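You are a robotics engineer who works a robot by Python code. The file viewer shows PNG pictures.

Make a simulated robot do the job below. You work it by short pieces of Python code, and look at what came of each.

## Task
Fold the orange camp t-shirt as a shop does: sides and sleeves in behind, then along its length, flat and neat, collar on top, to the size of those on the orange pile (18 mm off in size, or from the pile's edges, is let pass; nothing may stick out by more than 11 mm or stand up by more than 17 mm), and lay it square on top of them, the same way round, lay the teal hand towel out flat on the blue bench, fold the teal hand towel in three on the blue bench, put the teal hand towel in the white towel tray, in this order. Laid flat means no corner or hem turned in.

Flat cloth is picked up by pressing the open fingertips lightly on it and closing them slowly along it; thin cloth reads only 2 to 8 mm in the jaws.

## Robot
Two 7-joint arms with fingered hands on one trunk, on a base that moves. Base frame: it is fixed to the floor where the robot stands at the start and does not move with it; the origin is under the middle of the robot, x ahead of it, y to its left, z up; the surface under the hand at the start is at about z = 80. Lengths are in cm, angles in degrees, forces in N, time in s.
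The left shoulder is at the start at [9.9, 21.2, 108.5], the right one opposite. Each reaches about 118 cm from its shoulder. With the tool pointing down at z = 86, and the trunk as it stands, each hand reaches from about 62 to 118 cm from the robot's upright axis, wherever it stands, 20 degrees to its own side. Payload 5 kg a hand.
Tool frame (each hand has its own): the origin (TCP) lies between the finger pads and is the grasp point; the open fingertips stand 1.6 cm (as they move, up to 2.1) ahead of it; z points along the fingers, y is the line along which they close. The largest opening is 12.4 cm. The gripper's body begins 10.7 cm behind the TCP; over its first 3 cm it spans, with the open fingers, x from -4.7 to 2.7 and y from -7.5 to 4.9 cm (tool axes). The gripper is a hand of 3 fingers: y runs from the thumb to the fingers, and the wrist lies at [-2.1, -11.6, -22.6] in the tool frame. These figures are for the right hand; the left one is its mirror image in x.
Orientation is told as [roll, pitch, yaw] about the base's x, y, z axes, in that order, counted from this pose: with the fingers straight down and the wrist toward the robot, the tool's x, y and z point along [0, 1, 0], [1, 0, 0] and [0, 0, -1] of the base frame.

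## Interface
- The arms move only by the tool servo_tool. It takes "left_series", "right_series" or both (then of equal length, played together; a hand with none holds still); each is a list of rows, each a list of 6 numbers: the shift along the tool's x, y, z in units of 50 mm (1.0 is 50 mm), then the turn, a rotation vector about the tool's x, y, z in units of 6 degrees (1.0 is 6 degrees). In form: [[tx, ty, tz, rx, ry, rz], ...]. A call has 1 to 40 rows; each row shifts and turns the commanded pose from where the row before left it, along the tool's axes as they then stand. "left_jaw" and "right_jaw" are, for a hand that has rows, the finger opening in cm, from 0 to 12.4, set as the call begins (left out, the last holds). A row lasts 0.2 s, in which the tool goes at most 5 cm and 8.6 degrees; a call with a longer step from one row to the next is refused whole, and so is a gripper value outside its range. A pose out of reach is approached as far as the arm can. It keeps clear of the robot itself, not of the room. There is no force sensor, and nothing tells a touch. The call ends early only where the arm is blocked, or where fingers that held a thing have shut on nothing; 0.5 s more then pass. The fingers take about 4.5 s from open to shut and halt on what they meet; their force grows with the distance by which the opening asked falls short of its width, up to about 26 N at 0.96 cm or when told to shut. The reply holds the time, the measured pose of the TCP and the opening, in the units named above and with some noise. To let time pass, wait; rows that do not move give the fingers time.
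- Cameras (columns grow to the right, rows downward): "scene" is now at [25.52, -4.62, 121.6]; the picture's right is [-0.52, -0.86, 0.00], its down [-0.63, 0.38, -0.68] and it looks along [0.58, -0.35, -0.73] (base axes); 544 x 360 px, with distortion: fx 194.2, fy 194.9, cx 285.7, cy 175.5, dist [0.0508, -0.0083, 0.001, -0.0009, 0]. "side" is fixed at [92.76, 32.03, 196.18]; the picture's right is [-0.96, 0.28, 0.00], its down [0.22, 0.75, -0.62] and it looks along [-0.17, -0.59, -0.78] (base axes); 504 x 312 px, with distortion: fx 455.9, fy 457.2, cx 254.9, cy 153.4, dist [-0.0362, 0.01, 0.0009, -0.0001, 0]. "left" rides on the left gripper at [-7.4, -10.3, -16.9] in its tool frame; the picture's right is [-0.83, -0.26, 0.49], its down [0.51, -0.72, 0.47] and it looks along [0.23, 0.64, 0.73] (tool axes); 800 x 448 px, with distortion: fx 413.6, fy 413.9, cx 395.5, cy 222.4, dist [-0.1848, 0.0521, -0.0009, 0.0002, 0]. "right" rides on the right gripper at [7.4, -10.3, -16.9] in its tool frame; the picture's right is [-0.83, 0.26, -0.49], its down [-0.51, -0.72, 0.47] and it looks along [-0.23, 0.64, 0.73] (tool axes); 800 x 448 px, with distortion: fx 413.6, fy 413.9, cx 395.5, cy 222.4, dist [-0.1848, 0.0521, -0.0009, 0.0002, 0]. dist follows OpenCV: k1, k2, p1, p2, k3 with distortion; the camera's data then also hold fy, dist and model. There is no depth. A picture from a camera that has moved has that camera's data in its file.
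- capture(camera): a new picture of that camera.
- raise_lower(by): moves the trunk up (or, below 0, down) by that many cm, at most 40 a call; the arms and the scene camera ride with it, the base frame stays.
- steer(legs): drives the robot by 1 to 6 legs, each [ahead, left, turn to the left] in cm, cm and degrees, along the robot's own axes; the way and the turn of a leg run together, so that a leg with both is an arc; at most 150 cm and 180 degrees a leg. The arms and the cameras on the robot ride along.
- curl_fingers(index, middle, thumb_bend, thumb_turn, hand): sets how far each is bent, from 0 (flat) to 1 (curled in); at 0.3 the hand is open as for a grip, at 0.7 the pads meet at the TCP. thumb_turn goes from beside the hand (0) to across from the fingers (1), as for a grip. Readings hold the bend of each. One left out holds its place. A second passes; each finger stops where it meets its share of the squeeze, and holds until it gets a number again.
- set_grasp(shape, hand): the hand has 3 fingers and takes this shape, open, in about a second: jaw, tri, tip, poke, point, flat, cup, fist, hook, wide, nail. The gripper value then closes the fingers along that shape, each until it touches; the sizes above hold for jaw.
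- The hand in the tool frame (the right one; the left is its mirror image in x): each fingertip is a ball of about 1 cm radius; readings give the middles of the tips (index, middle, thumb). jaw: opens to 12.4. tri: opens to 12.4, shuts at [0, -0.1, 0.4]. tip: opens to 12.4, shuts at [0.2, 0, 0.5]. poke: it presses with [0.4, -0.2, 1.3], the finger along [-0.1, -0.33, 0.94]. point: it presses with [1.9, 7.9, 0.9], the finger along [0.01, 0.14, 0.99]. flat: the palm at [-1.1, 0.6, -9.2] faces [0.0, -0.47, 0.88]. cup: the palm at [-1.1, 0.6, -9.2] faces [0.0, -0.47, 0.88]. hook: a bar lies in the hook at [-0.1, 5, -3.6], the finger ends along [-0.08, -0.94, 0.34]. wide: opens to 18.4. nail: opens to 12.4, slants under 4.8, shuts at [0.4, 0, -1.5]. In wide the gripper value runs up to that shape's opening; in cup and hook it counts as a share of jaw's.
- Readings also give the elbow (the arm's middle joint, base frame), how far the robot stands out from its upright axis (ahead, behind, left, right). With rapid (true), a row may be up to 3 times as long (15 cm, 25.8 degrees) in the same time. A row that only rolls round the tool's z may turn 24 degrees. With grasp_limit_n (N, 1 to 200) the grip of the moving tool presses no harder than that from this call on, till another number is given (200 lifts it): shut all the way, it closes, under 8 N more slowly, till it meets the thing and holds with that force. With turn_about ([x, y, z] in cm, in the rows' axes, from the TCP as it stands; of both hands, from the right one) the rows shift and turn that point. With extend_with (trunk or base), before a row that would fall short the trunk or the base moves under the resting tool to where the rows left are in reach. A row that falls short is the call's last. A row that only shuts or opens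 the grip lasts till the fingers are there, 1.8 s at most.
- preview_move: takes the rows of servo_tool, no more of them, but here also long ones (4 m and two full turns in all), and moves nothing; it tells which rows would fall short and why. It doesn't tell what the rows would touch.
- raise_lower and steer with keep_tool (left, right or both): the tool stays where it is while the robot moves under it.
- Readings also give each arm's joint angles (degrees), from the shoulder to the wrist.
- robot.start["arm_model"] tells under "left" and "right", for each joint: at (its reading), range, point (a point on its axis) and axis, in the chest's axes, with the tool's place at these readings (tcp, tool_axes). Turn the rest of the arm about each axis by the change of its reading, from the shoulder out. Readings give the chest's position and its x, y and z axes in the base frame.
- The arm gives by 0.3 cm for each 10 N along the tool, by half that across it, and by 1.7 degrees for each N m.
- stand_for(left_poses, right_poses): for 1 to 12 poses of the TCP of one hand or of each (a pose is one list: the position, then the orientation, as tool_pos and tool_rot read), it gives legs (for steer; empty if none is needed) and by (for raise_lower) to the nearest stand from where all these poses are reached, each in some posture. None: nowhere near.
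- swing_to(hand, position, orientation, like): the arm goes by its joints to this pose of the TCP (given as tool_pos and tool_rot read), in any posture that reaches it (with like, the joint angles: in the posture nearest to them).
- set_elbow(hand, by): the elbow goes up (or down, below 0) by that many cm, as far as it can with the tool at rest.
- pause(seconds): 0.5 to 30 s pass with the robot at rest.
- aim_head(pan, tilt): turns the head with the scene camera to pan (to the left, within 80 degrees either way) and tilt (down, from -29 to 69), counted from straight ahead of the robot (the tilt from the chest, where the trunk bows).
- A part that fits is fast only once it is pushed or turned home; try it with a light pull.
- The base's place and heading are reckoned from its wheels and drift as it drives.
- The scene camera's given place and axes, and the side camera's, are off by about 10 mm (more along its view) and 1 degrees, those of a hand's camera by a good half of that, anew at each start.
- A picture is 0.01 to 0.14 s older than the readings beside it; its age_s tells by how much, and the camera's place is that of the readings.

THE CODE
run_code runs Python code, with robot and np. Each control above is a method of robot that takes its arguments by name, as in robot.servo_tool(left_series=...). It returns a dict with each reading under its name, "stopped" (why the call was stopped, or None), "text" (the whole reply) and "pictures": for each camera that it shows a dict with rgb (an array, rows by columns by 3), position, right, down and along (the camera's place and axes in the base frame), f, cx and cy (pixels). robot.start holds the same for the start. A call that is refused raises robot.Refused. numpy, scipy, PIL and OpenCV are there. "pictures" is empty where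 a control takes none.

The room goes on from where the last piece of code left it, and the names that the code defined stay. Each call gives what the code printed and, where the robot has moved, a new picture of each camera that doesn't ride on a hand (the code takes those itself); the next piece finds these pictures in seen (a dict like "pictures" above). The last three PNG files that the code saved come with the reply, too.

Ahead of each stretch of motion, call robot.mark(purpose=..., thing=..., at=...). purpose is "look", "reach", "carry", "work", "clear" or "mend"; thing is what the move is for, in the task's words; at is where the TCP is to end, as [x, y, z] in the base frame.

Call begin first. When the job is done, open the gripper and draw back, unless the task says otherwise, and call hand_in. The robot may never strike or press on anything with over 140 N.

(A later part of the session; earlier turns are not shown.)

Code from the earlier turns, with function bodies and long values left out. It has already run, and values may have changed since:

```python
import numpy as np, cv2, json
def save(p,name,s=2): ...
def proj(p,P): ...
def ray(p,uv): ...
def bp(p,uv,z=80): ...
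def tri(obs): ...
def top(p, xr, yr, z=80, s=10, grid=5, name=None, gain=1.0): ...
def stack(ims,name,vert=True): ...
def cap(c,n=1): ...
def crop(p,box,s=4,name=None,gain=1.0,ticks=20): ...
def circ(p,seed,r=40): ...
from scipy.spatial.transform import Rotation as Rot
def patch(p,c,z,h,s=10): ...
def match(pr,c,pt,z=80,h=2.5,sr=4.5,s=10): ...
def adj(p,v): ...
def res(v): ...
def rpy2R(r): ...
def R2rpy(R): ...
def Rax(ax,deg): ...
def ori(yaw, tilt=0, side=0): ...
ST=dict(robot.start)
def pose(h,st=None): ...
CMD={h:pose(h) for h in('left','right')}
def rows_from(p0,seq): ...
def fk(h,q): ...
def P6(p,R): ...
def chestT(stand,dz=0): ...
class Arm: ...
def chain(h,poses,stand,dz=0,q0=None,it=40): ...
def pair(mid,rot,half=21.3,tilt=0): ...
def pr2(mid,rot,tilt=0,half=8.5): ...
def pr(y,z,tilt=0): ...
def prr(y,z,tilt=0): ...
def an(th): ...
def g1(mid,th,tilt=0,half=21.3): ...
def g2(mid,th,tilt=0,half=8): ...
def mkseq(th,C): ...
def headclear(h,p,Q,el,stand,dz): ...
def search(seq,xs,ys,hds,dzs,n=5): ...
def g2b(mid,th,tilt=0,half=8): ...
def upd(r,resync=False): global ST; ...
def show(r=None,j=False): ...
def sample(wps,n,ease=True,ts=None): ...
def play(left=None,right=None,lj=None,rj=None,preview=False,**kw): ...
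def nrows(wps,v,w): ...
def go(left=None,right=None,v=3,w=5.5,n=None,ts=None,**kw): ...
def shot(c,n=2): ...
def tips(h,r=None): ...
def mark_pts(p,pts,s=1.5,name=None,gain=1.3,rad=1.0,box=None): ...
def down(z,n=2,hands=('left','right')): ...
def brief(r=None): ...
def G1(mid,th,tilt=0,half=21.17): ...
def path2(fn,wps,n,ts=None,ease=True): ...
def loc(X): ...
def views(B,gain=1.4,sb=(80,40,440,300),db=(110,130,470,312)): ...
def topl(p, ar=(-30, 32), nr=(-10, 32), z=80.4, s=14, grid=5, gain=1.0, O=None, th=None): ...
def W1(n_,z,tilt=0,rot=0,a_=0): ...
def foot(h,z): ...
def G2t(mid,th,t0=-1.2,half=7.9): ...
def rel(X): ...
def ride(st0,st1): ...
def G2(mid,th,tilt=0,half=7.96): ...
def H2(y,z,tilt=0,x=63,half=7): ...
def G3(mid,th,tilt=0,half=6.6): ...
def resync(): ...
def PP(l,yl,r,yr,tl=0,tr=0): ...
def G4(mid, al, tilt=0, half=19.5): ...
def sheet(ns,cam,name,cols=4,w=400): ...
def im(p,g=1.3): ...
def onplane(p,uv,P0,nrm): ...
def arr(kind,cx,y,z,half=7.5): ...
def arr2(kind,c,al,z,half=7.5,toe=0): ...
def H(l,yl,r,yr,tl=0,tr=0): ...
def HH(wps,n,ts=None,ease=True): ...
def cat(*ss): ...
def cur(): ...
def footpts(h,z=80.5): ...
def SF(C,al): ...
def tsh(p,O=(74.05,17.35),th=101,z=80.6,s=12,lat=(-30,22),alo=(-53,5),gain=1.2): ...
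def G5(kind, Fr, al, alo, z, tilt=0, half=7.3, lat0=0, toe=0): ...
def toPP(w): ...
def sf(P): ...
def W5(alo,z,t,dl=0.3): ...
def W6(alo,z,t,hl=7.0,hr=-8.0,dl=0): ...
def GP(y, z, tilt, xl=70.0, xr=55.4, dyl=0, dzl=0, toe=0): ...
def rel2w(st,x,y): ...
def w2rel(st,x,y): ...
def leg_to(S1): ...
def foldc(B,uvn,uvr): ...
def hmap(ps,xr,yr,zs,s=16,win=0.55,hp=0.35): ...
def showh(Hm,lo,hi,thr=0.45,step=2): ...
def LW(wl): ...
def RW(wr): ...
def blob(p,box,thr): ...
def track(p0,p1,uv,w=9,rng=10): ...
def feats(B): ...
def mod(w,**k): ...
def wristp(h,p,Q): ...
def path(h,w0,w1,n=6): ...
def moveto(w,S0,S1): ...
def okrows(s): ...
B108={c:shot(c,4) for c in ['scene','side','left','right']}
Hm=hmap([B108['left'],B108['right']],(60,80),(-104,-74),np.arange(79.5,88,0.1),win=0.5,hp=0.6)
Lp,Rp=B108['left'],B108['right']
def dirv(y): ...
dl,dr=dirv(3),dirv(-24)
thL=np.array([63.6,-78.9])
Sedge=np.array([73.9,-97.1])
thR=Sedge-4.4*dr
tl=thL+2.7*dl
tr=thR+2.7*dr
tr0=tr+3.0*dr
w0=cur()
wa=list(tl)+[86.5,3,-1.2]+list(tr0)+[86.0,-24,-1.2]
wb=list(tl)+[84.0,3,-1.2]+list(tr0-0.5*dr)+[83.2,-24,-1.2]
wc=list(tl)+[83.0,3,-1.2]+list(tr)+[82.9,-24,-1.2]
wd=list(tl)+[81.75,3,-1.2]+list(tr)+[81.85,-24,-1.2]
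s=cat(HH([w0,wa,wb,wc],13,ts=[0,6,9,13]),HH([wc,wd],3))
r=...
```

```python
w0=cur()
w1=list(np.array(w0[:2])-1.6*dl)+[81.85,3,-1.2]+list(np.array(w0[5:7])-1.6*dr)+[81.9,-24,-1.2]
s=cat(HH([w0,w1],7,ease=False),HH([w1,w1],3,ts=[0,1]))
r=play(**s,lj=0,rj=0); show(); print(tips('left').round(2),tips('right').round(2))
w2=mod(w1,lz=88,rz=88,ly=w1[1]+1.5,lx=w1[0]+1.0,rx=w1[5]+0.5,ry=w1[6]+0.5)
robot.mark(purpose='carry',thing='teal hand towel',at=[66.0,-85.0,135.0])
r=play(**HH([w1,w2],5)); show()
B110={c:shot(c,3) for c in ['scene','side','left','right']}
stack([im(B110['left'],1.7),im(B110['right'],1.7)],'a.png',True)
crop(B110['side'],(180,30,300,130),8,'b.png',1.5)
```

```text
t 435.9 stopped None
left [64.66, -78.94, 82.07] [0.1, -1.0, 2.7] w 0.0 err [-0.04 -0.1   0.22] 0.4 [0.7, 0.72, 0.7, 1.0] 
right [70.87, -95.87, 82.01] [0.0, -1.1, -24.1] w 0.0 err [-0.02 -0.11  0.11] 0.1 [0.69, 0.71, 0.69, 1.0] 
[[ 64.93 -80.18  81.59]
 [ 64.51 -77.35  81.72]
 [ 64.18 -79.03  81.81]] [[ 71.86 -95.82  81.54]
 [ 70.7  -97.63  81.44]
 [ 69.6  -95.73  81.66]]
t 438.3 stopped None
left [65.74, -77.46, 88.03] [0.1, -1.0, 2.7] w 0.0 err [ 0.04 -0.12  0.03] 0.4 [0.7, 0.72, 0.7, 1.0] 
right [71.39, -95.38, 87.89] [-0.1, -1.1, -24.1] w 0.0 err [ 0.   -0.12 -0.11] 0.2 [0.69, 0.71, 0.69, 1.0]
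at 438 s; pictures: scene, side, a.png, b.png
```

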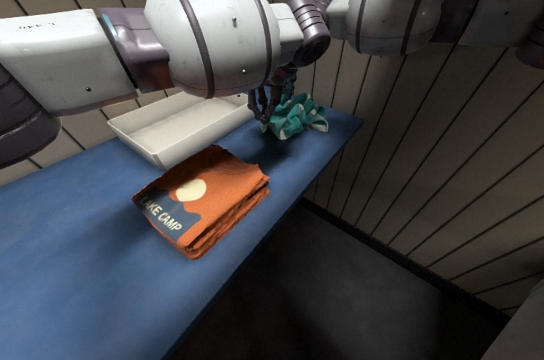

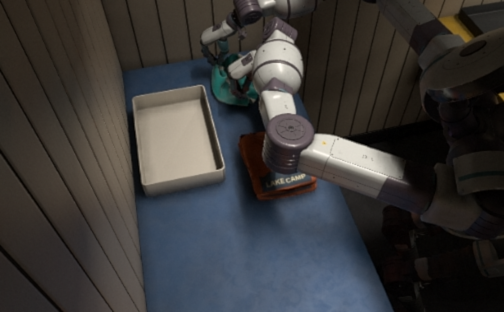

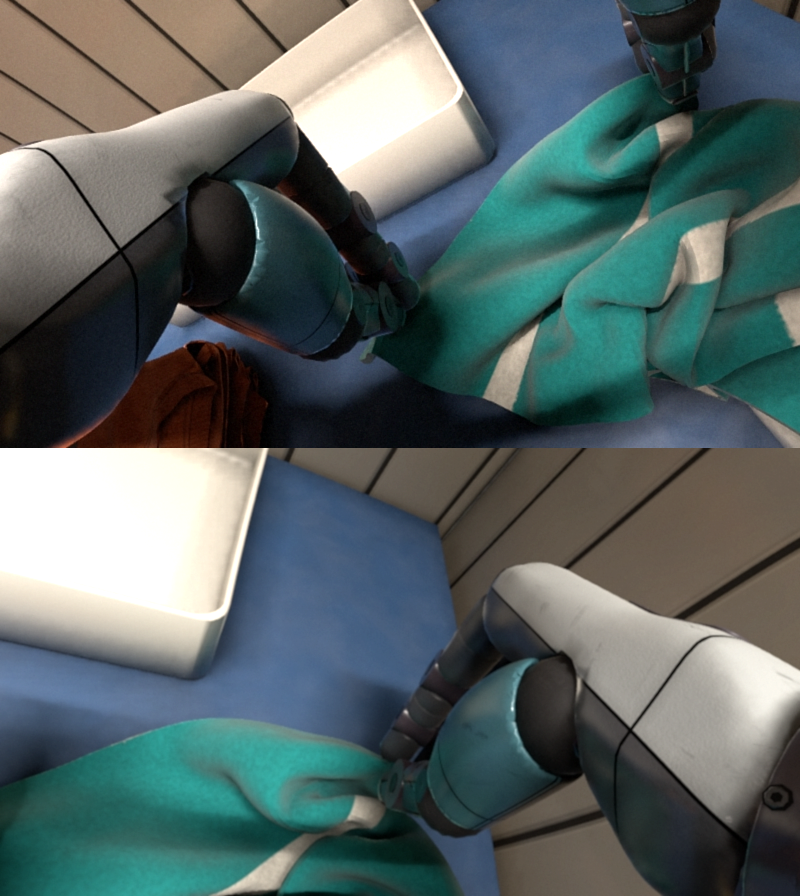

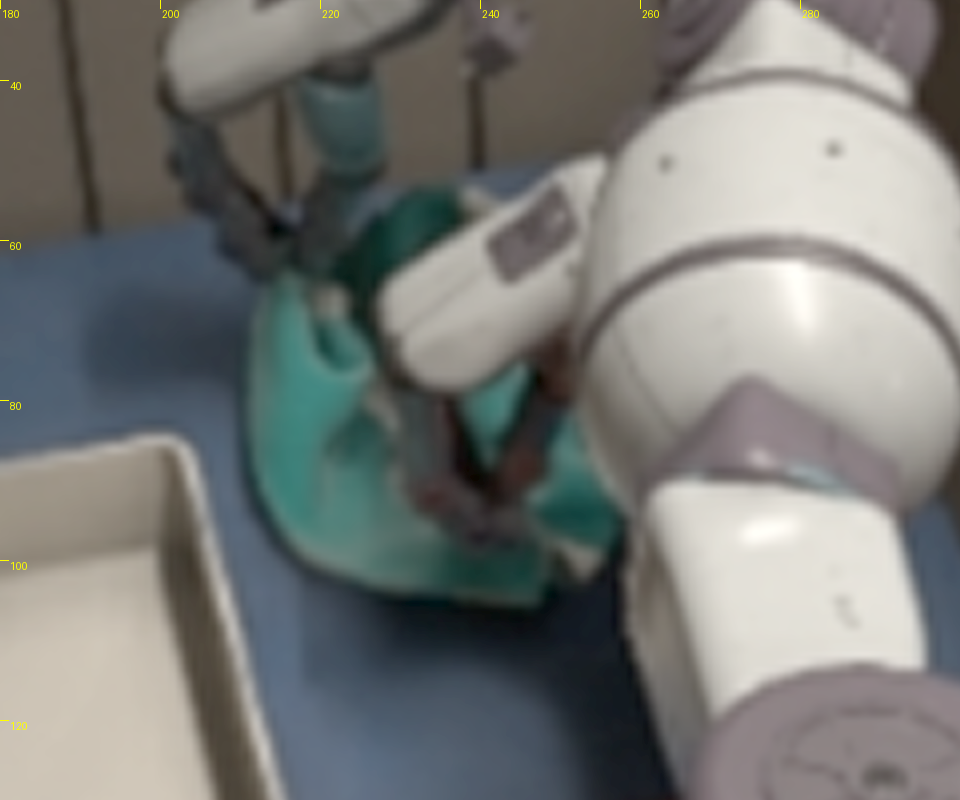

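```python
stack([crop(B110['left'],(320,230,480,390),3.5,None,2.0),crop(B110['left'],(600,20,760,180),3.5,None,2.0)],'a.png',False)
crop(B110['right'],(290,250,490,430),5,'b.png',2.0)
crop(B110['scene'],(240,70,340,155),10,'c.png',1.5,ticks=10)
```

```text
at 438 s; pictures: a.png, b.png, c.png
```

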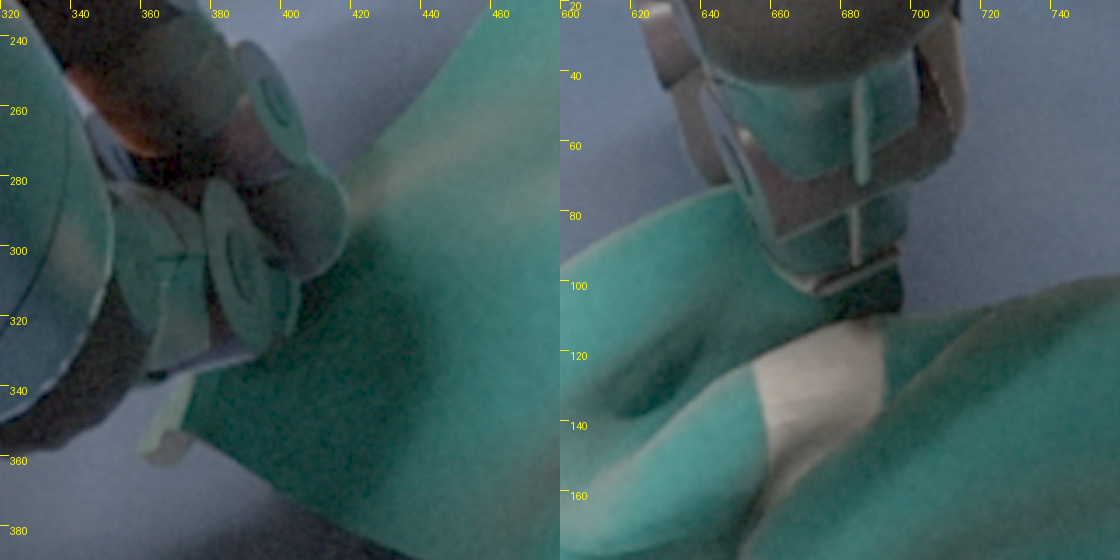

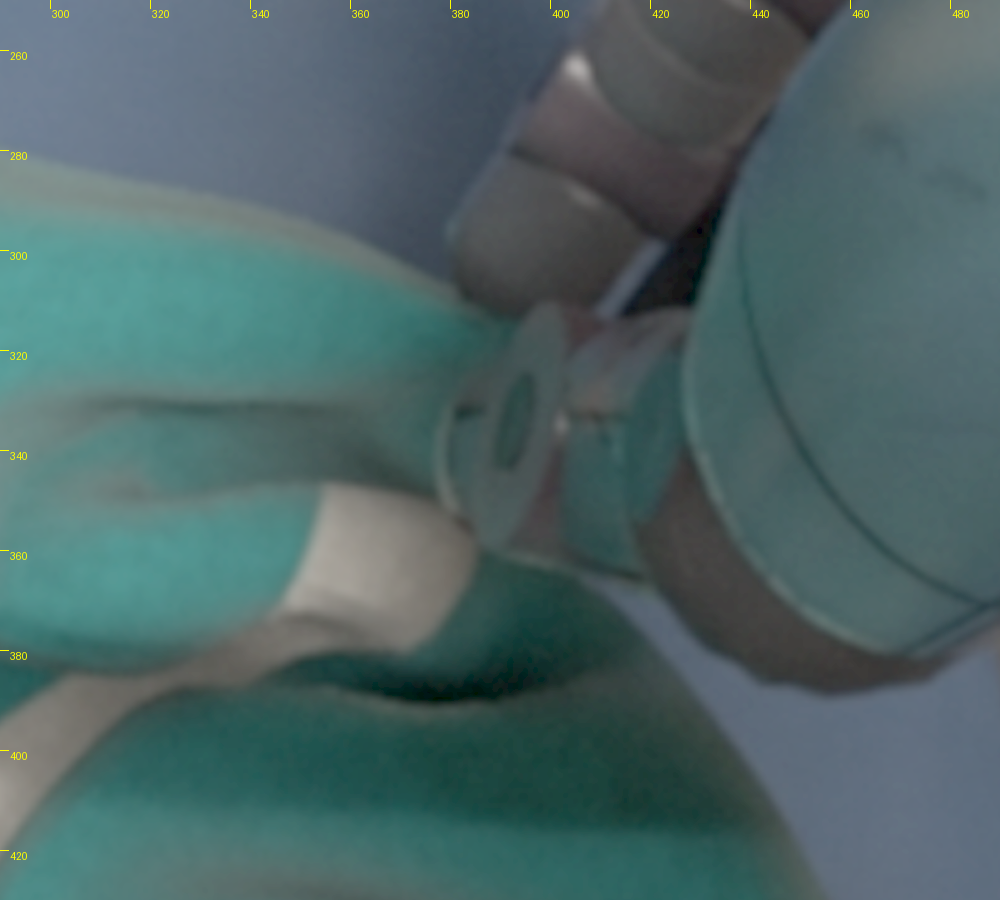

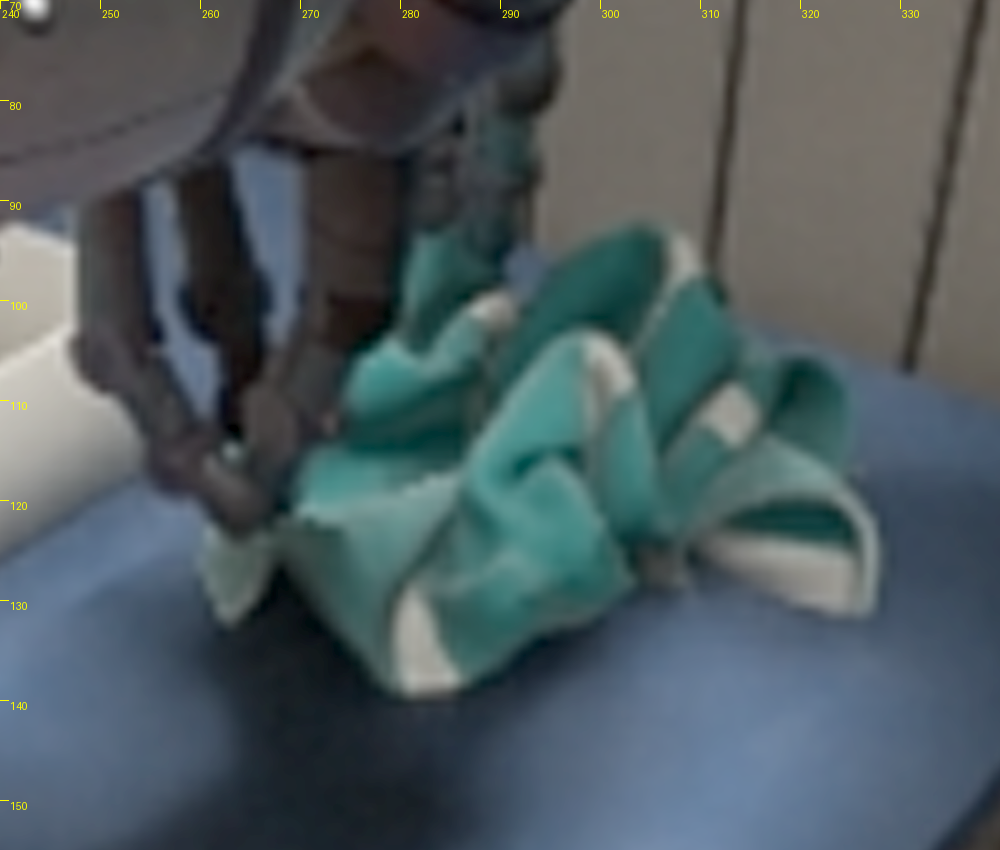

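```python
w0=cur()
wm=[64.5,-74.0,100.0,-8,-5, 67.5,-95.3,100.0,-20,-5]
w1=[62.0,-72.0,113.0,-25,-15, 63.0,-95.3,113.0,-15,-15]
s=HH([w0,wm,w1],16); print(okrows(s))
for h in ('left','right'): print(chain(h,s[h][3::4],ST['robot x, y, heading'])[-1])
r=play(**s,preview=True)
if r['text'].startswith('every row'):
    r=play(**s); show(j=True)
    B111={c:shot(c,3) for c in ['scene','side','left','right']}
    stack([im(B111['left'],1.7),im(B111['right'],1.7)],'a.png',True)
    crop(B111['scene'],(200,0,380,170),5.5,'b.png',1.4)
```

```text
0.42813980555019093
(array([148.,   4., -83.,  99.,  61., -98.,  91.]), np.float64(0.0), 17, array([ 68., -24., 127.]))
(array([ -1., 109.,  54.,  99.,  93., -51.,  19.]), np.float64(0.0), 38, array([  3., -89., 122.]))
every row is in reach
left fingertips at the last pose, as now bent (base frame): [[62.1, -73.1, 112.7], [62.8, -70.7, 112.7], [62.0, -71.8, 112.8]]
right fingertips at the last pose, as now bent (base frame): [[64.1, -95.3, 112.6], [63.2, -97.3, 112.5], [61.9, -95.5, 112.3]]
t 442.0 stopped None
left [62.0, -72.18, 113.01] [0.0, -14.9, -25.1] w 0.0 err [ 0.   -0.18  0.01] 0.1 [0.7, 0.71, 0.72, 1.0] ([150.0, 4.7, -84.7, 98.4, 62.4, -96.0, 90.5], [66.78, -23.39, 127.69])
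right [62.96, -95.46, 112.8] [-0.1, -15.0, -15.0] w 0.0 err [-0.04 -0.16 -0.2 ] 0.1 [0.69, 0.71, 0.69, 1.0] ([-23.9, 106.9, 82.2, 98.2, 86.3, -59.3, 18.6], [4.41, -90.9, 116.4])
at 443 s; pictures: scene, side, a.png, b.png
```

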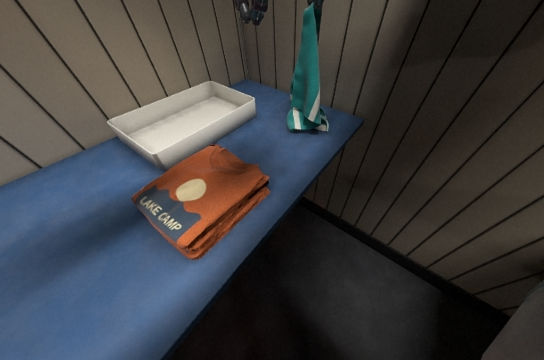

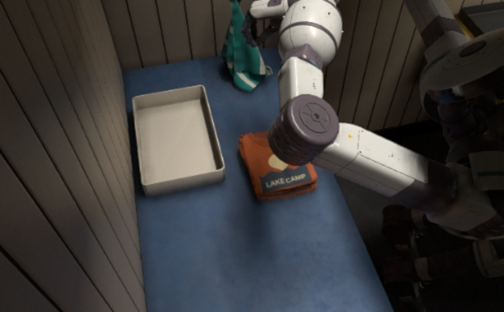

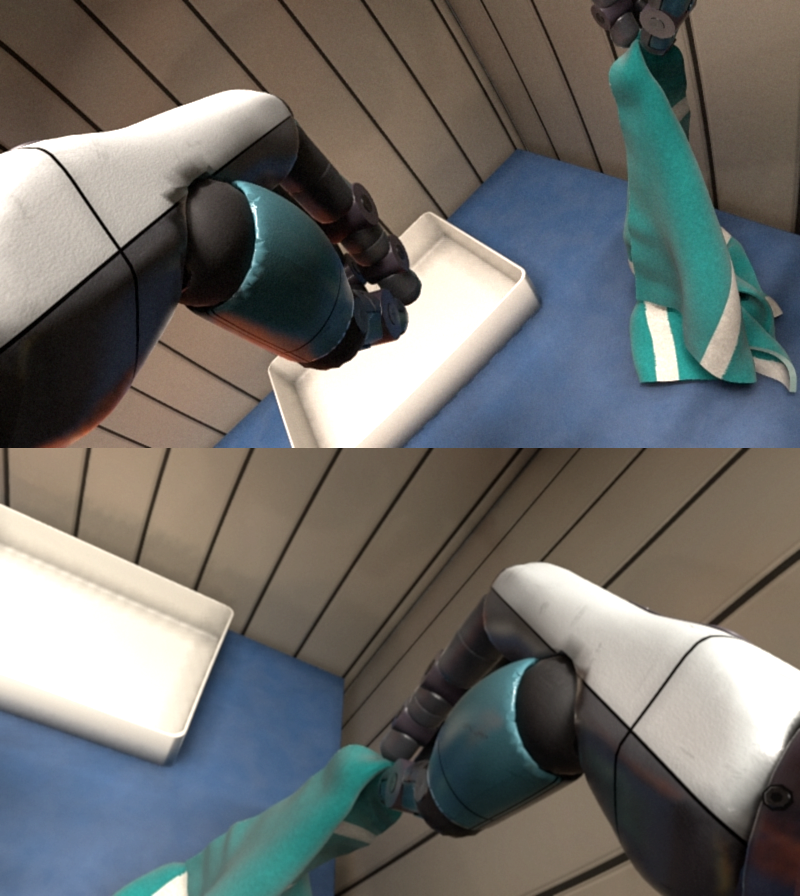

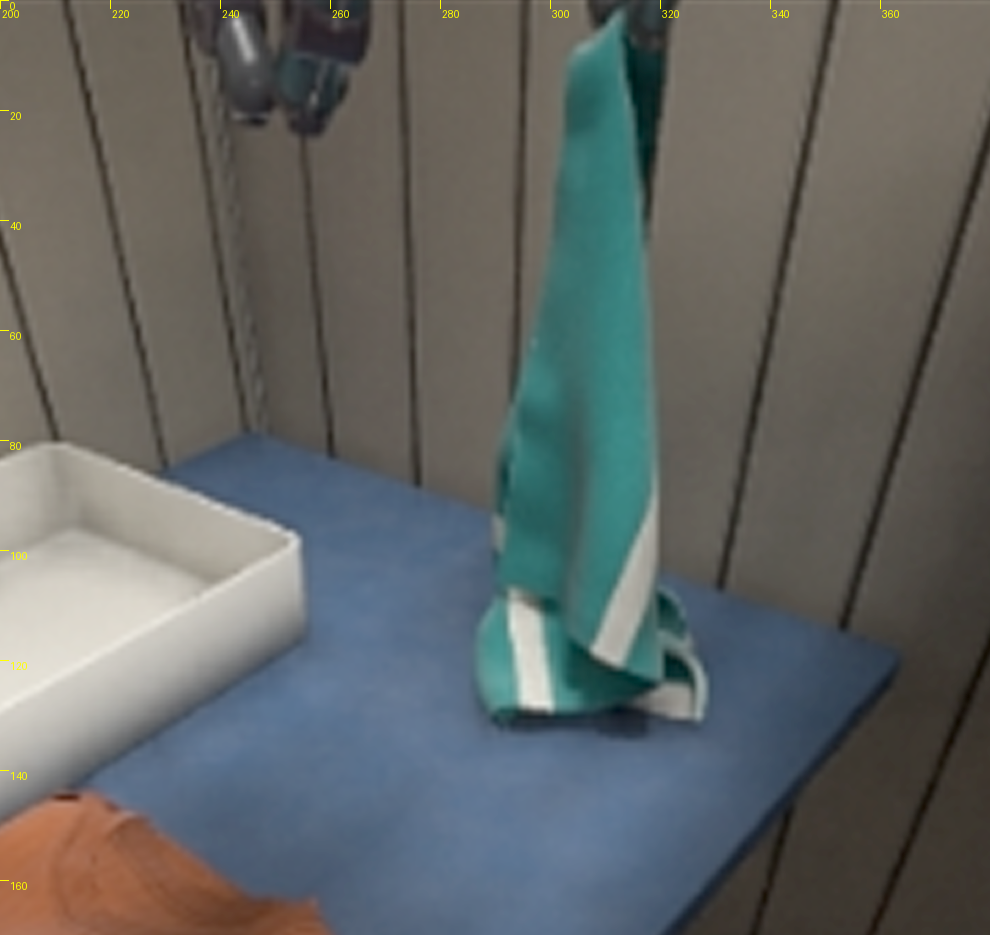

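```python
B112={c:shot(c,4) for c in ['scene','side','left','right']}
stack([crop(B112['left'],(570,0,720,150),3.6,None,1.7),crop(B112['left'],(610,220,800,410),2.85,None,1.6)],'a.png',False)
stack([crop(B112['scene'],(275,50,340,140),8,None,1.4,ticks=10),crop(B112['side'],(210,0,280,100),7.2,None,1.5,ticks=10)],'b.png',False)
crop(B112['right'],(100,270,440,448),3.2,'c.png',1.8)
```

```text
at 443 s; pictures: a.png, b.png, c.png
```

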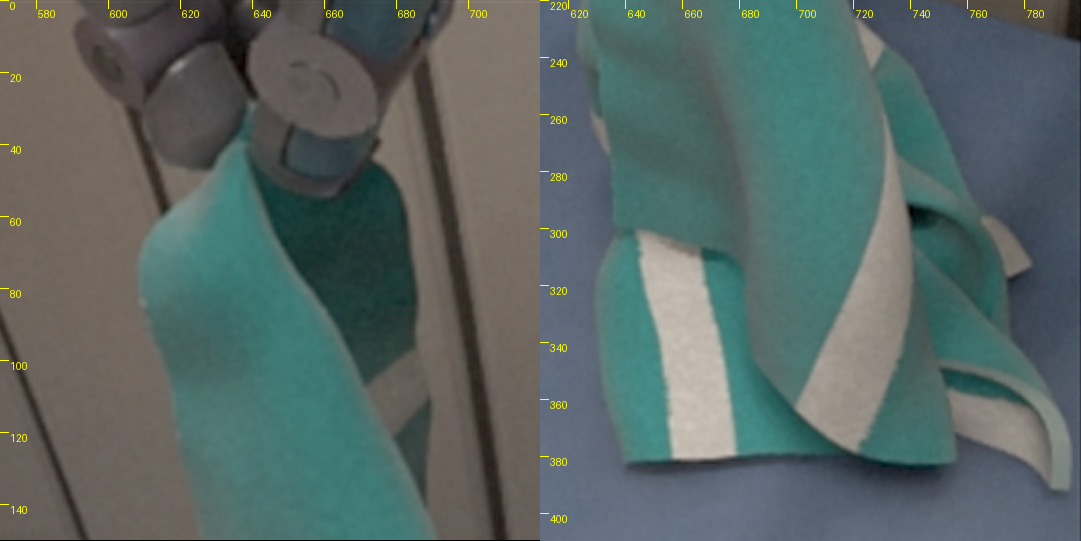

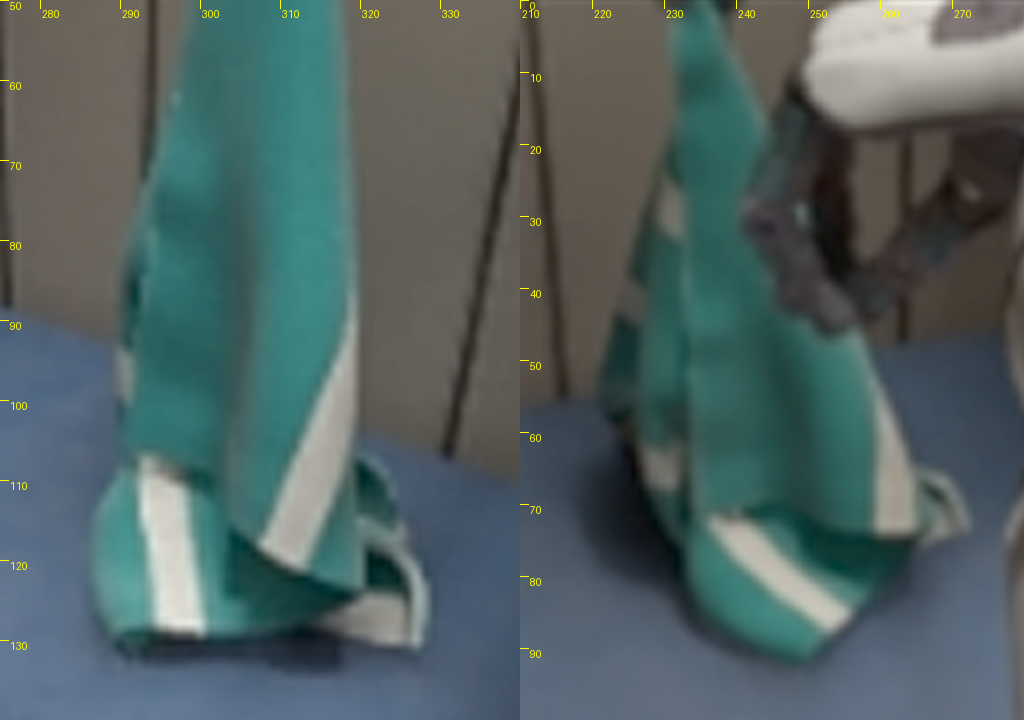

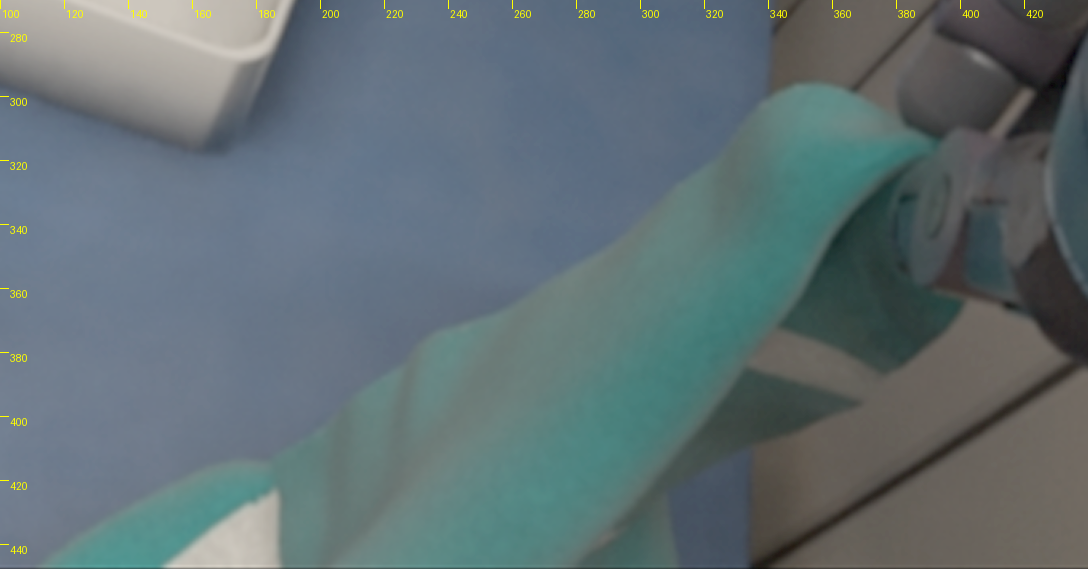

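```python
Lp,Sc,Sd=B112['left'],B112['scene'],B112['side']
for nm,a_,b_,c_ in [('A',(636,301),(291.3,106.5),(234,72)),('long',(682,312),(303,111),(247,71.5)),('stripe1',(700,363),(307.5,117),(259,74.5)),('stripe1b',(722,378),(313,121),(265,74)),('corner?',(756,382),(320,123),None),('low stripe',(666,381),(297,129),(254,86))]:
    o=[(Lp,a_),(Sc,b_)]+([(Sd,c_)] if c_ else []); P,e=tri(o); print(nm,P.round(1),e)
for uv in [(610,70),(628,160),(632,230)]:
    print(uv,[bp(Lp,uv,z).round(1) for z in (110,100,92)])
print(tips('right'))
```

```text
A [ 65.2 -90.1  85.8] [0.42, 0.25, 0.43]
long [ 60.7 -90.9  84.9] [0.25, 0.14, 0.37]
stripe1 [ 56.9 -87.2  85.6] [0.26, 0.31, 0.3]
stripe1b [ 54.7 -87.1  85.2] [0.14, 0.14, 0.14]
corner? [ 52.5 -88.3  84.7] [0.13, 0.13]
low stripe [ 59.3 -85.2  81.7] [0.19, 0.13, 0.29]
(610, 70) [array([[ 65.1, -94.9, 110. ]]), array([[  76.6, -108.3,  100. ]]), array([[  85.8, -119.1,   92. ]])]
(628, 160) [array([[ 58.9, -86.9, 110. ]]), array([[ 66.6, -95.5, 100. ]]), array([[  72.9, -102.4,   92. ]])]
(632, 230) [array([[ 56.1, -82.8, 110. ]]), array([[ 62.1, -88.8, 100. ]]), array([[ 67. , -93.7,  92. ]])]
[[ 64.01066426 -95.27653645 112.551111  ]
 [ 63.18234639 -97.25988687 112.38494659]
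 [ 61.87220059 -95.49000222 112.21051522]]
at 443 s; pictures: none, as the robot has not moved
```

```python
from scipy.interpolate import PchipInterpolator
def cur6(h):
    p,R=CMD[h]; M=rpy2R([0,0,0]).T
    from scipy.optimize import least_squares
    best=None
    for y0 in(-120,-60,0,60,120):
        f=lambda v:Rot.from_matrix(ori(*v).T@R).as_rotvec()
        o=least_squares(f,[y0,0,0])
        if abs(o.x[1])<89 and (best is None or o.cost<best.cost-1e-12): best=o
    v=(best.x+180)%360-180
    return list(p)+list(v)
def P6(wps,n,ts=None,ease=True):
    W=np.array(wps,float)
    if ts is None:
        d=np.linalg.norm(np.diff(W[:,:3],axis=0),axis=1)+0.3*np.abs(np.diff(W[:,3:],axis=0)).max(1)+1e-6; ts=np.r_[0,np.cumsum(d)]
    ts=np.array(ts,float)/ts[-1]; u=np.arange(1,n+1)/n
    if ease: u=0.4*u+0.6*(3*u**2-2*u**3)
    return [(q[:3],ori(*q[3:])) for q in PchipInterpolator(ts,W,axis=0)(u)]
w0=cur6('left'); print(np.round(w0,1))
Rg=ori(-82,3,-50); tg=np.array([63.0,-90.6,88.8]); pre=tg-8.5*Rg[:,2]; print(pre,Rg[:,2])
wm=[70,-79,104,-58,-5,-28]
s=P6([w0,wm,list(pre)+[-82,3,-50]],16); print(okrows({'left':s}))
print(chain('left',s[1::3]+[(tg,Rg)],ST['robot x, y, heading'])[-2:])
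r=play(left=s+[(tg,Rg)],preview=True)
```

```text
[ 62. -72. 113. -25. -15.   0.]
[ 69.48780571 -89.97695623  94.25620688] [-0.76327126 -0.07329927 -0.64190669]
0.7957450029689327
[(array([116., -10., -56.,  39., 102., -72.,   3.]), np.float64(0.0), 13, array([ 65., -35., 102.])), (array([111., -13., -59.,  39., 104., -69.,   1.]), np.float64(0.0), 10, array([ 62., -37.,  98.]))]
left hand would fall short: row 16 (row 16: joint 2 at its end (1 is at the shoulder); short by 0.6 cm and 1.0 degrees; another posture of the arm reaches the last pose; with extend_with the robot looks for a place from which the rows are in reach)
left fingertips at the last pose, as now bent (base frame): [[62.1, -91.6, 89.3], [63.7, -91.2, 87.3], [62.9, -90.3, 88.6]]
at 443 s; pictures: scene, side
```

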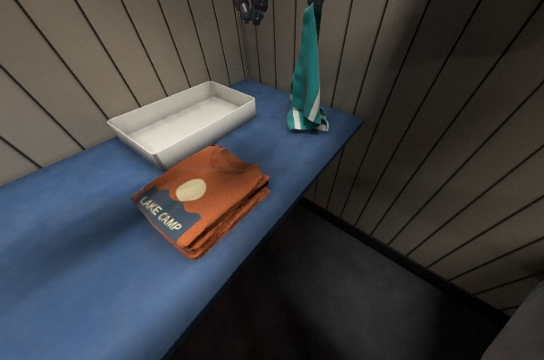

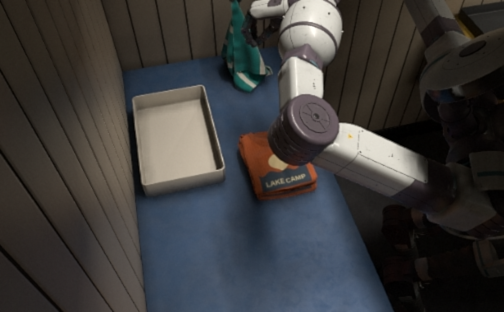

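```python
for o in [(-78,-5,-45),(-75,-8,-40),(-80,-10,-45)]:
    Rg=ori(*o); pre=tg-8.5*Rg[:,2]
    s=P6([w0,wm,list(pre)+list(o)],16)
    print(o,pre.round(1),wristp('left',tg,Rg).round(0),chain('left',s[1::3]+[(tg,Rg)],ST['robot x, y, heading'])[-1])
    r=play(left=s+[((pre+tg)/2,Rg),(tg,Rg),(tg+[0,-1.5,0],Rg)],preview=True)
```

```text
(-78, -5, -45) [ 68.8 -88.8  94.8] [ 77. -74. 102.] (array([107.,  -7., -61.,  53.,  98., -59.,   5.]), np.float64(0.0), 16, array([ 65., -33.,  95.]))
every row is in reach
left fingertips at the last pose, as now bent (base frame): [[62.2, -93.1, 89.3], [64.0, -92.8, 87.5], [63.0, -91.8, 88.6]]
(-75, -8, -40) [ 68.  -88.3  95.2] [ 75. -73. 103.] (array([107.,  -4., -64.,  61.,  92., -53.,  11.]), np.float64(0.0), 19, array([ 66., -31.,  95.]))
every row is in reach
left fingertips at the last pose, as now bent (base frame): [[62.1, -93.2, 89.2], [64.1, -92.8, 87.6], [62.9, -91.8, 88.5]]
(-80, -10, -45) [ 68.7 -88.5  94.7] [ 78. -74. 101.] (array([106.,  -7., -59.,  54., 100., -58.,  -1.]), np.float64(0.0), 16, array([ 64., -32.,  94.]))
every row is in reach
left fingertips at the last pose, as now bent (base frame): [[62.1, -93.0, 89.4], [63.9, -92.9, 87.5], [62.9, -91.8, 88.5]]
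at 443 s; pictures: scene, side
```

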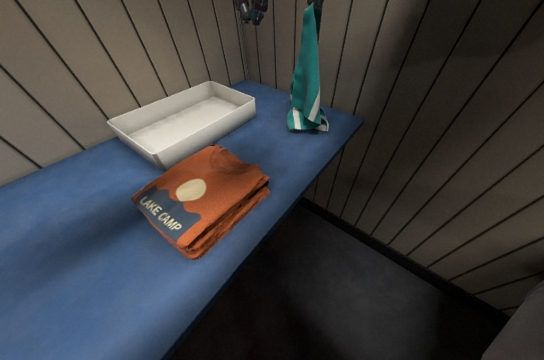

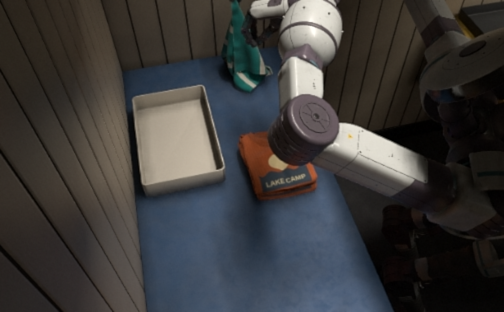

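```python
og=(-78,-5,-43); Rg=ori(*og); pre=tg-8.5*Rg[:,2]
s=P6([w0,wm,list(pre)+list(og)],16)
robot.mark(purpose='mend',thing='teal hand towel',at=[float(v) for v in tg])
r=play(left=s,lj=4.5); show(j=True)
B113={c:shot(c,3) for c in ['scene','side','left','right']}
pts=list(tips('left'))+[tg]
stack([mark_pts(B113['left'],[tg],1.2,gain=1.6,rad=.4),im(B113['right'],1.7)],'a.png',True)
mark_pts(B113['scene'],[tg],7,'b.png',gain=1.4,rad=.4,box=(220,30,350,150))
```

```text
t 447.0 stopped None
left [68.65, -89.05, 95.05] [-43.0, -5.2, -78.2] w 4.58 err [ 0.09 -0.19  0.06] 0.3 [0.55, 0.56, 0.55, 1.0] ([117.9, -5.6, -68.1, 45.8, 112.1, -60.3, -1.0], [66.2, -32.3, 102.7])
right [63.01, -95.48, 112.83] [-0.1, -15.1, -15.0] w 0.0 err [ 0.01 -0.18 -0.17] 0.1 [0.69, 0.71, 0.69, 1.0] ([-24.2, 106.9, 82.4, 98.2, 86.2, -59.3, 18.6], [4.38, -91.01, 116.38])
at 447 s; pictures: scene, side, a.png, b.png
```

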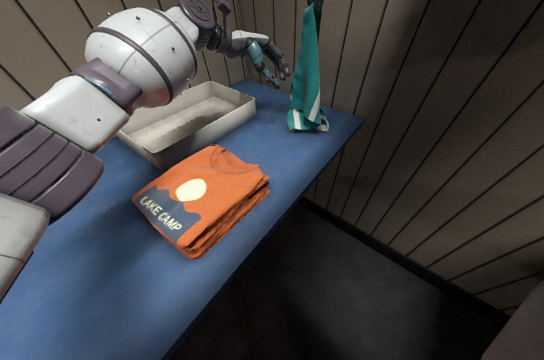

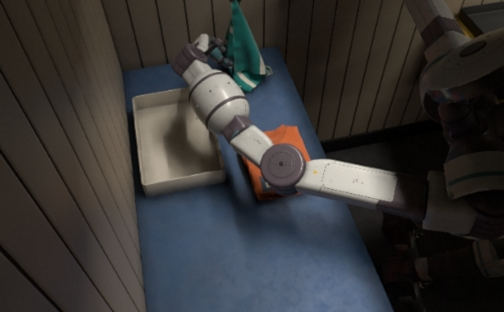

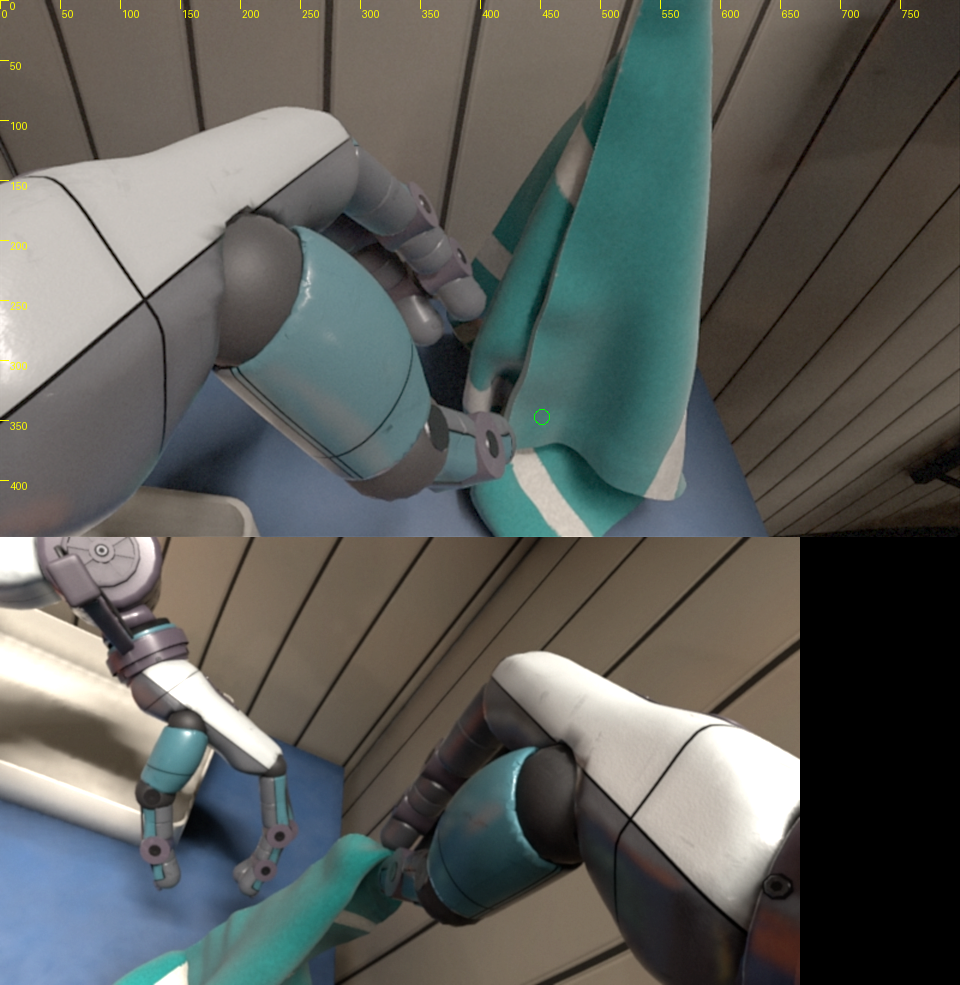

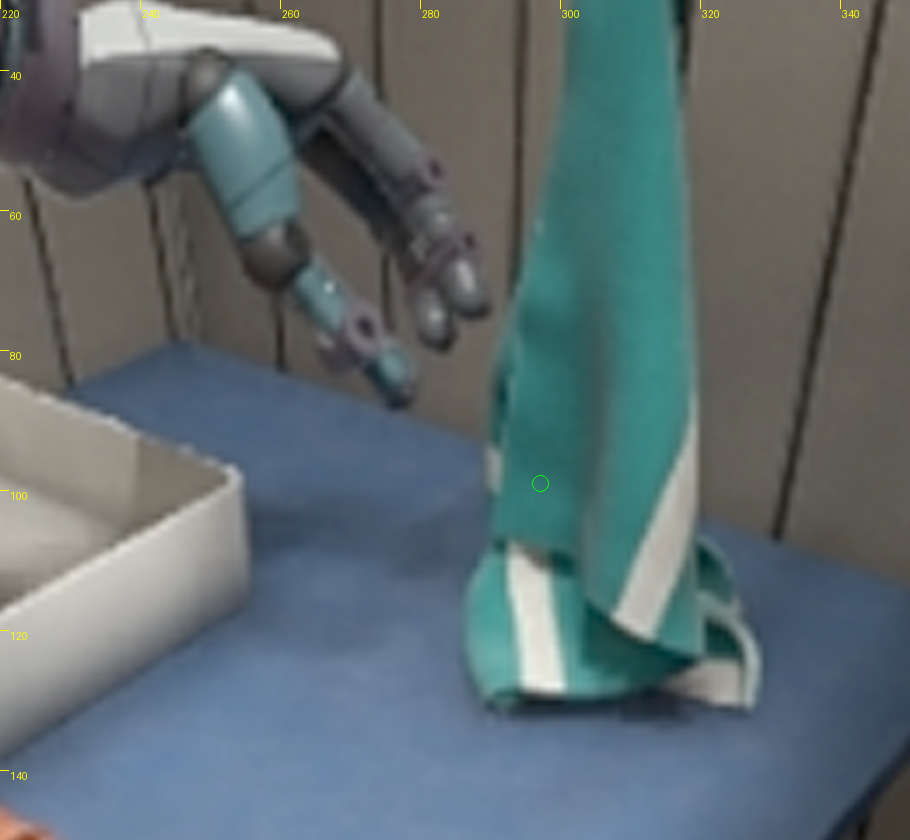

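```python
def curve3d(p,uvs,q,poly):
    poly=np.array(poly,float); D=np.concatenate([np.linspace(poly[i],poly[i+1],60) for i in range(len(poly)-1)]); out=[]
    for uv in uvs:
        d=ray(p,uv)[0]; P=p['position']+np.linspace(10,70,1200)[:,None]*d; U=proj(q,P)
        dist=np.linalg.norm(U[:,None]-D[None],axis=2).min(1); k=dist.argmin(); out.append(P[k]); print(uv,P[k].round(1),round(dist[k],1))
    return np.array(out)
L3=B113['left']
e1=[(426,345),(436,312),(446,275),(460,228),(473,185)]
curve3d(L3,e1,B112['left'],[(636,301),(634,265),(633,230),(629,180),(624,140),(617,100)])
curve3d(L3,e1,B112['scene'],[(291.3,106),(292.3,92),(293.3,80),(296.3,65),(299,50),(301,35)])
print('behind'); curve3d(L3,[(388,330),(392,290),(410,240)],B112['side'],[(227,66),(226.5,55),(227.5,40),(230,25)])
print(tips('left').round(1))
crop(L3,(350,150,590,448),3.3,'a.png',1.6)
```

```text
(426, 345) [ 65.  -90.3  89.5] 0.3
(436, 312) [ 64.9 -90.9  92.2] 0.3
(446, 275) [ 64.8 -91.5  94.8] 0.2
(460, 228) [ 64.8 -92.1  97.8] 0.3
(473, 185) [ 64.7 -92.6 100.2] 0.1
(426, 345) [ 64.9 -90.3  89.5] 0.1
(436, 312) [ 65.  -90.7  92.4] 0.0
(446, 275) [ 65.  -91.2  95.1] 0.1
(460, 228) [ 64.8 -92.   97.9] 0.1
(473, 185) [ 64.7 -92.5 100.3] 0.1
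behind
(388, 330) [ 68.4 -87.8  94.7] 0.0
(392, 290) [ 67.4 -92.5  92.1] 0.0
(410, 240) [ 66.7 -94.   95. ] 0.1
[[ 68.4 -92.4  95.5]
 [ 70.2 -92.2  93.9]
 [ 67.8 -85.8  94.4]]
at 447 s; pictures: a.png
```

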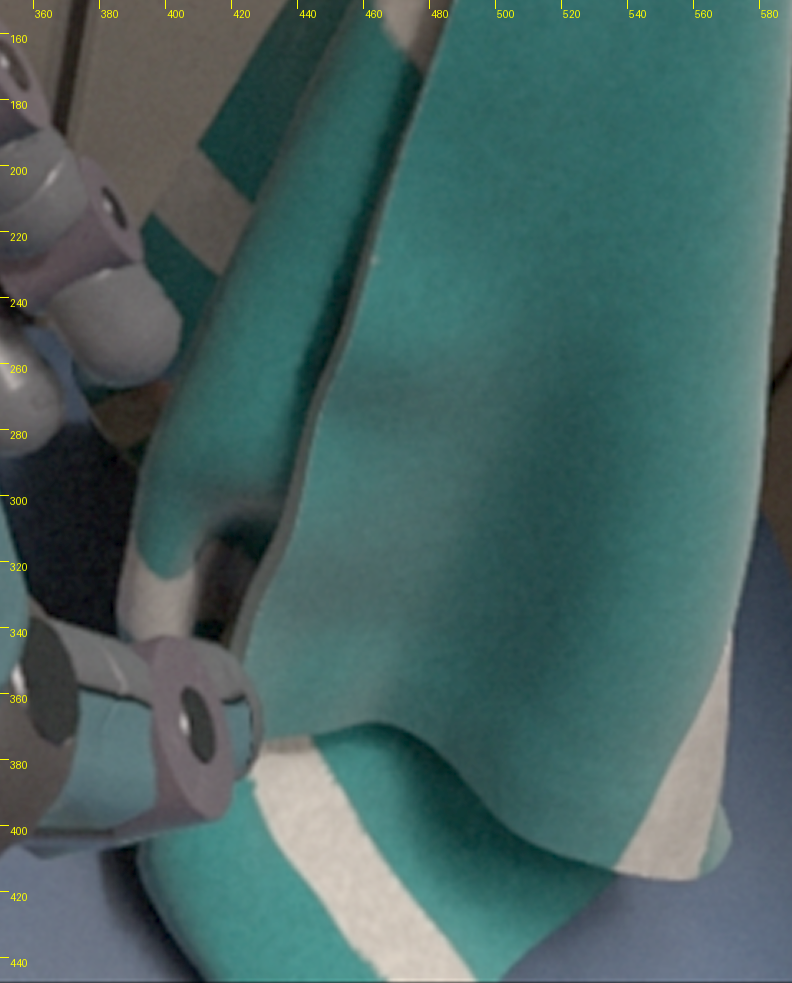

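```python
w0=cur6('left')
tg=np.array([62.5,-88.8,88.9])
s=P6([w0,list(tg)+list(og)],8)
r=play(left=s); show(j=True); print(tips('left').round(1))
B114={c:shot(c,3) for c in ['scene','side','left','right']}
stack([im(B114['left'],1.6),im(B114['right'],1.7)],'a.png',True)
crop(B114['scene'],(230,40,350,150),8,'b.png',1.4)
```

```text
t 449.2 stopped None
left [62.51, -88.97, 88.94] [-42.9, -5.2, -78.1] w 4.58 err [ 0.01 -0.17  0.04] 0.2 [0.55, 0.56, 0.55, 1.0] ([118.9, -1.2, -84.0, 58.3, 121.7, -46.3, 2.0], [68.03, -29.28, 102.51])
right [62.99, -95.48, 112.84] [0.0, -15.1, -15.0] w 0.0 err [-0.01 -0.18 -0.16] 0.1 [0.69, 0.71, 0.69, 1.0] ([-24.2, 106.9, 82.4, 98.2, 86.2, -59.3, 18.6], [4.41, -90.91, 116.41])
[[ 62.3 -92.3  89.4]
 [ 64.1 -92.1  87.8]
 [ 61.7 -85.7  88.3]]
at 450 s; pictures: scene, side, a.png, b.png
```

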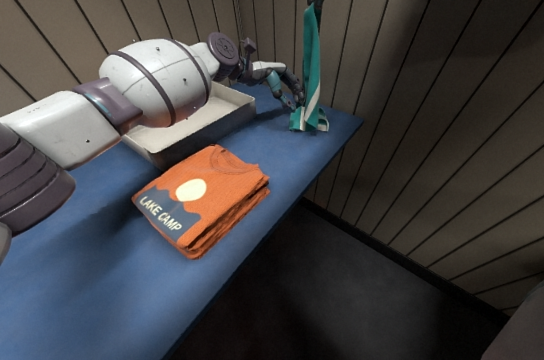

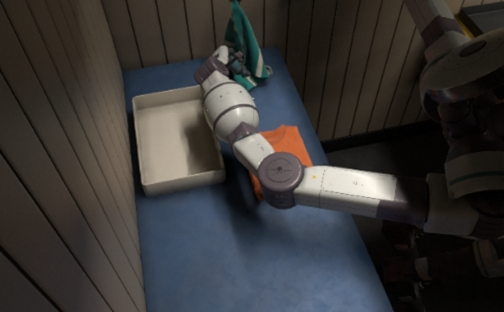

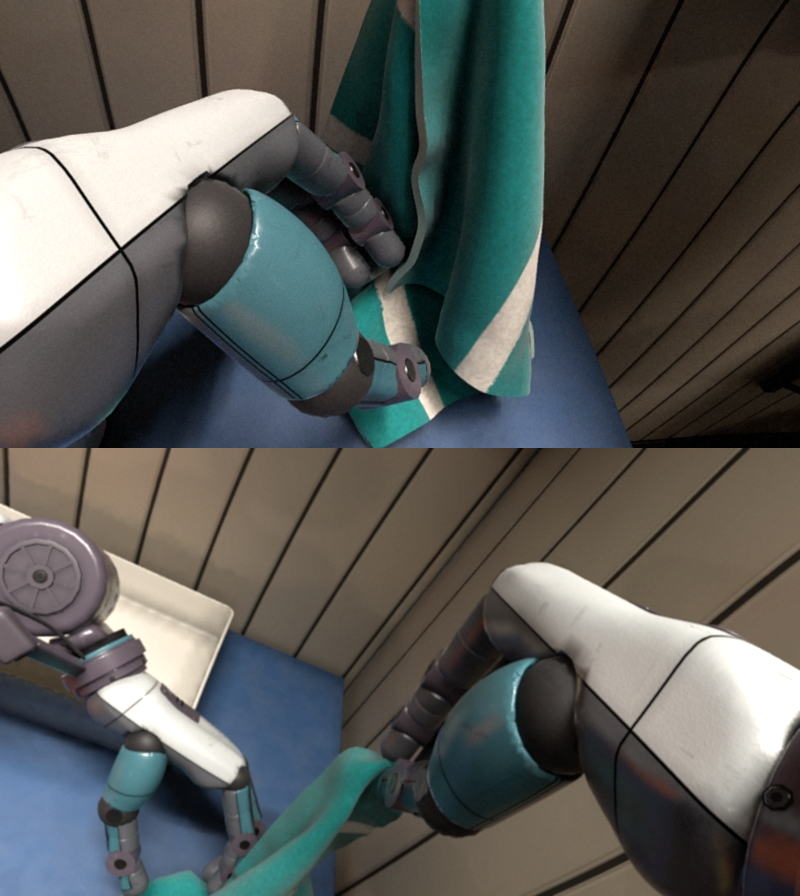

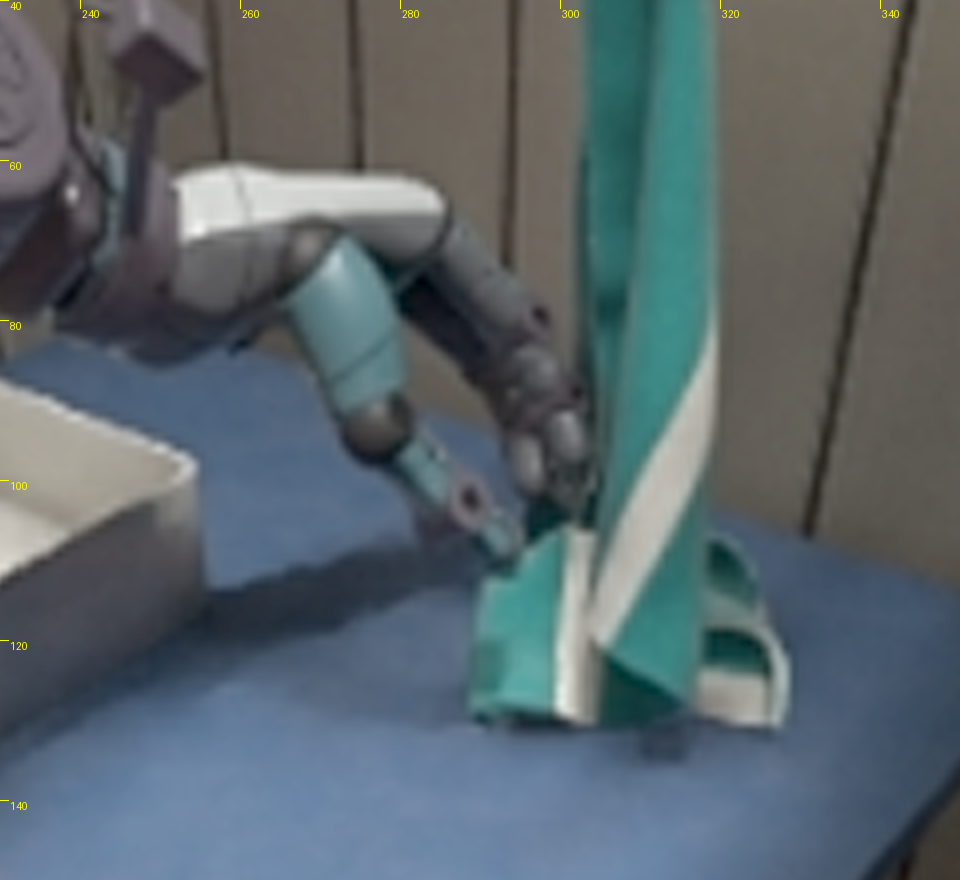

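```python
B115={c:shot(c,5) for c in ['scene','side','left','right']}
crop(B115['left'],(340,120,560,420),3.4,'a.png',1.9)
stack([crop(B115['scene'],(280,50,335,135),9,None,1.6,ticks=10),crop(B115['side'],(215,0,280,100),7.6,None,1.7,ticks=10)],'b.png',False)
crop(B115['right'],(90,290,400,448),3.5,'c.png',1.9)
```

```text
at 450 s; pictures: a.png, b.png, c.png
```

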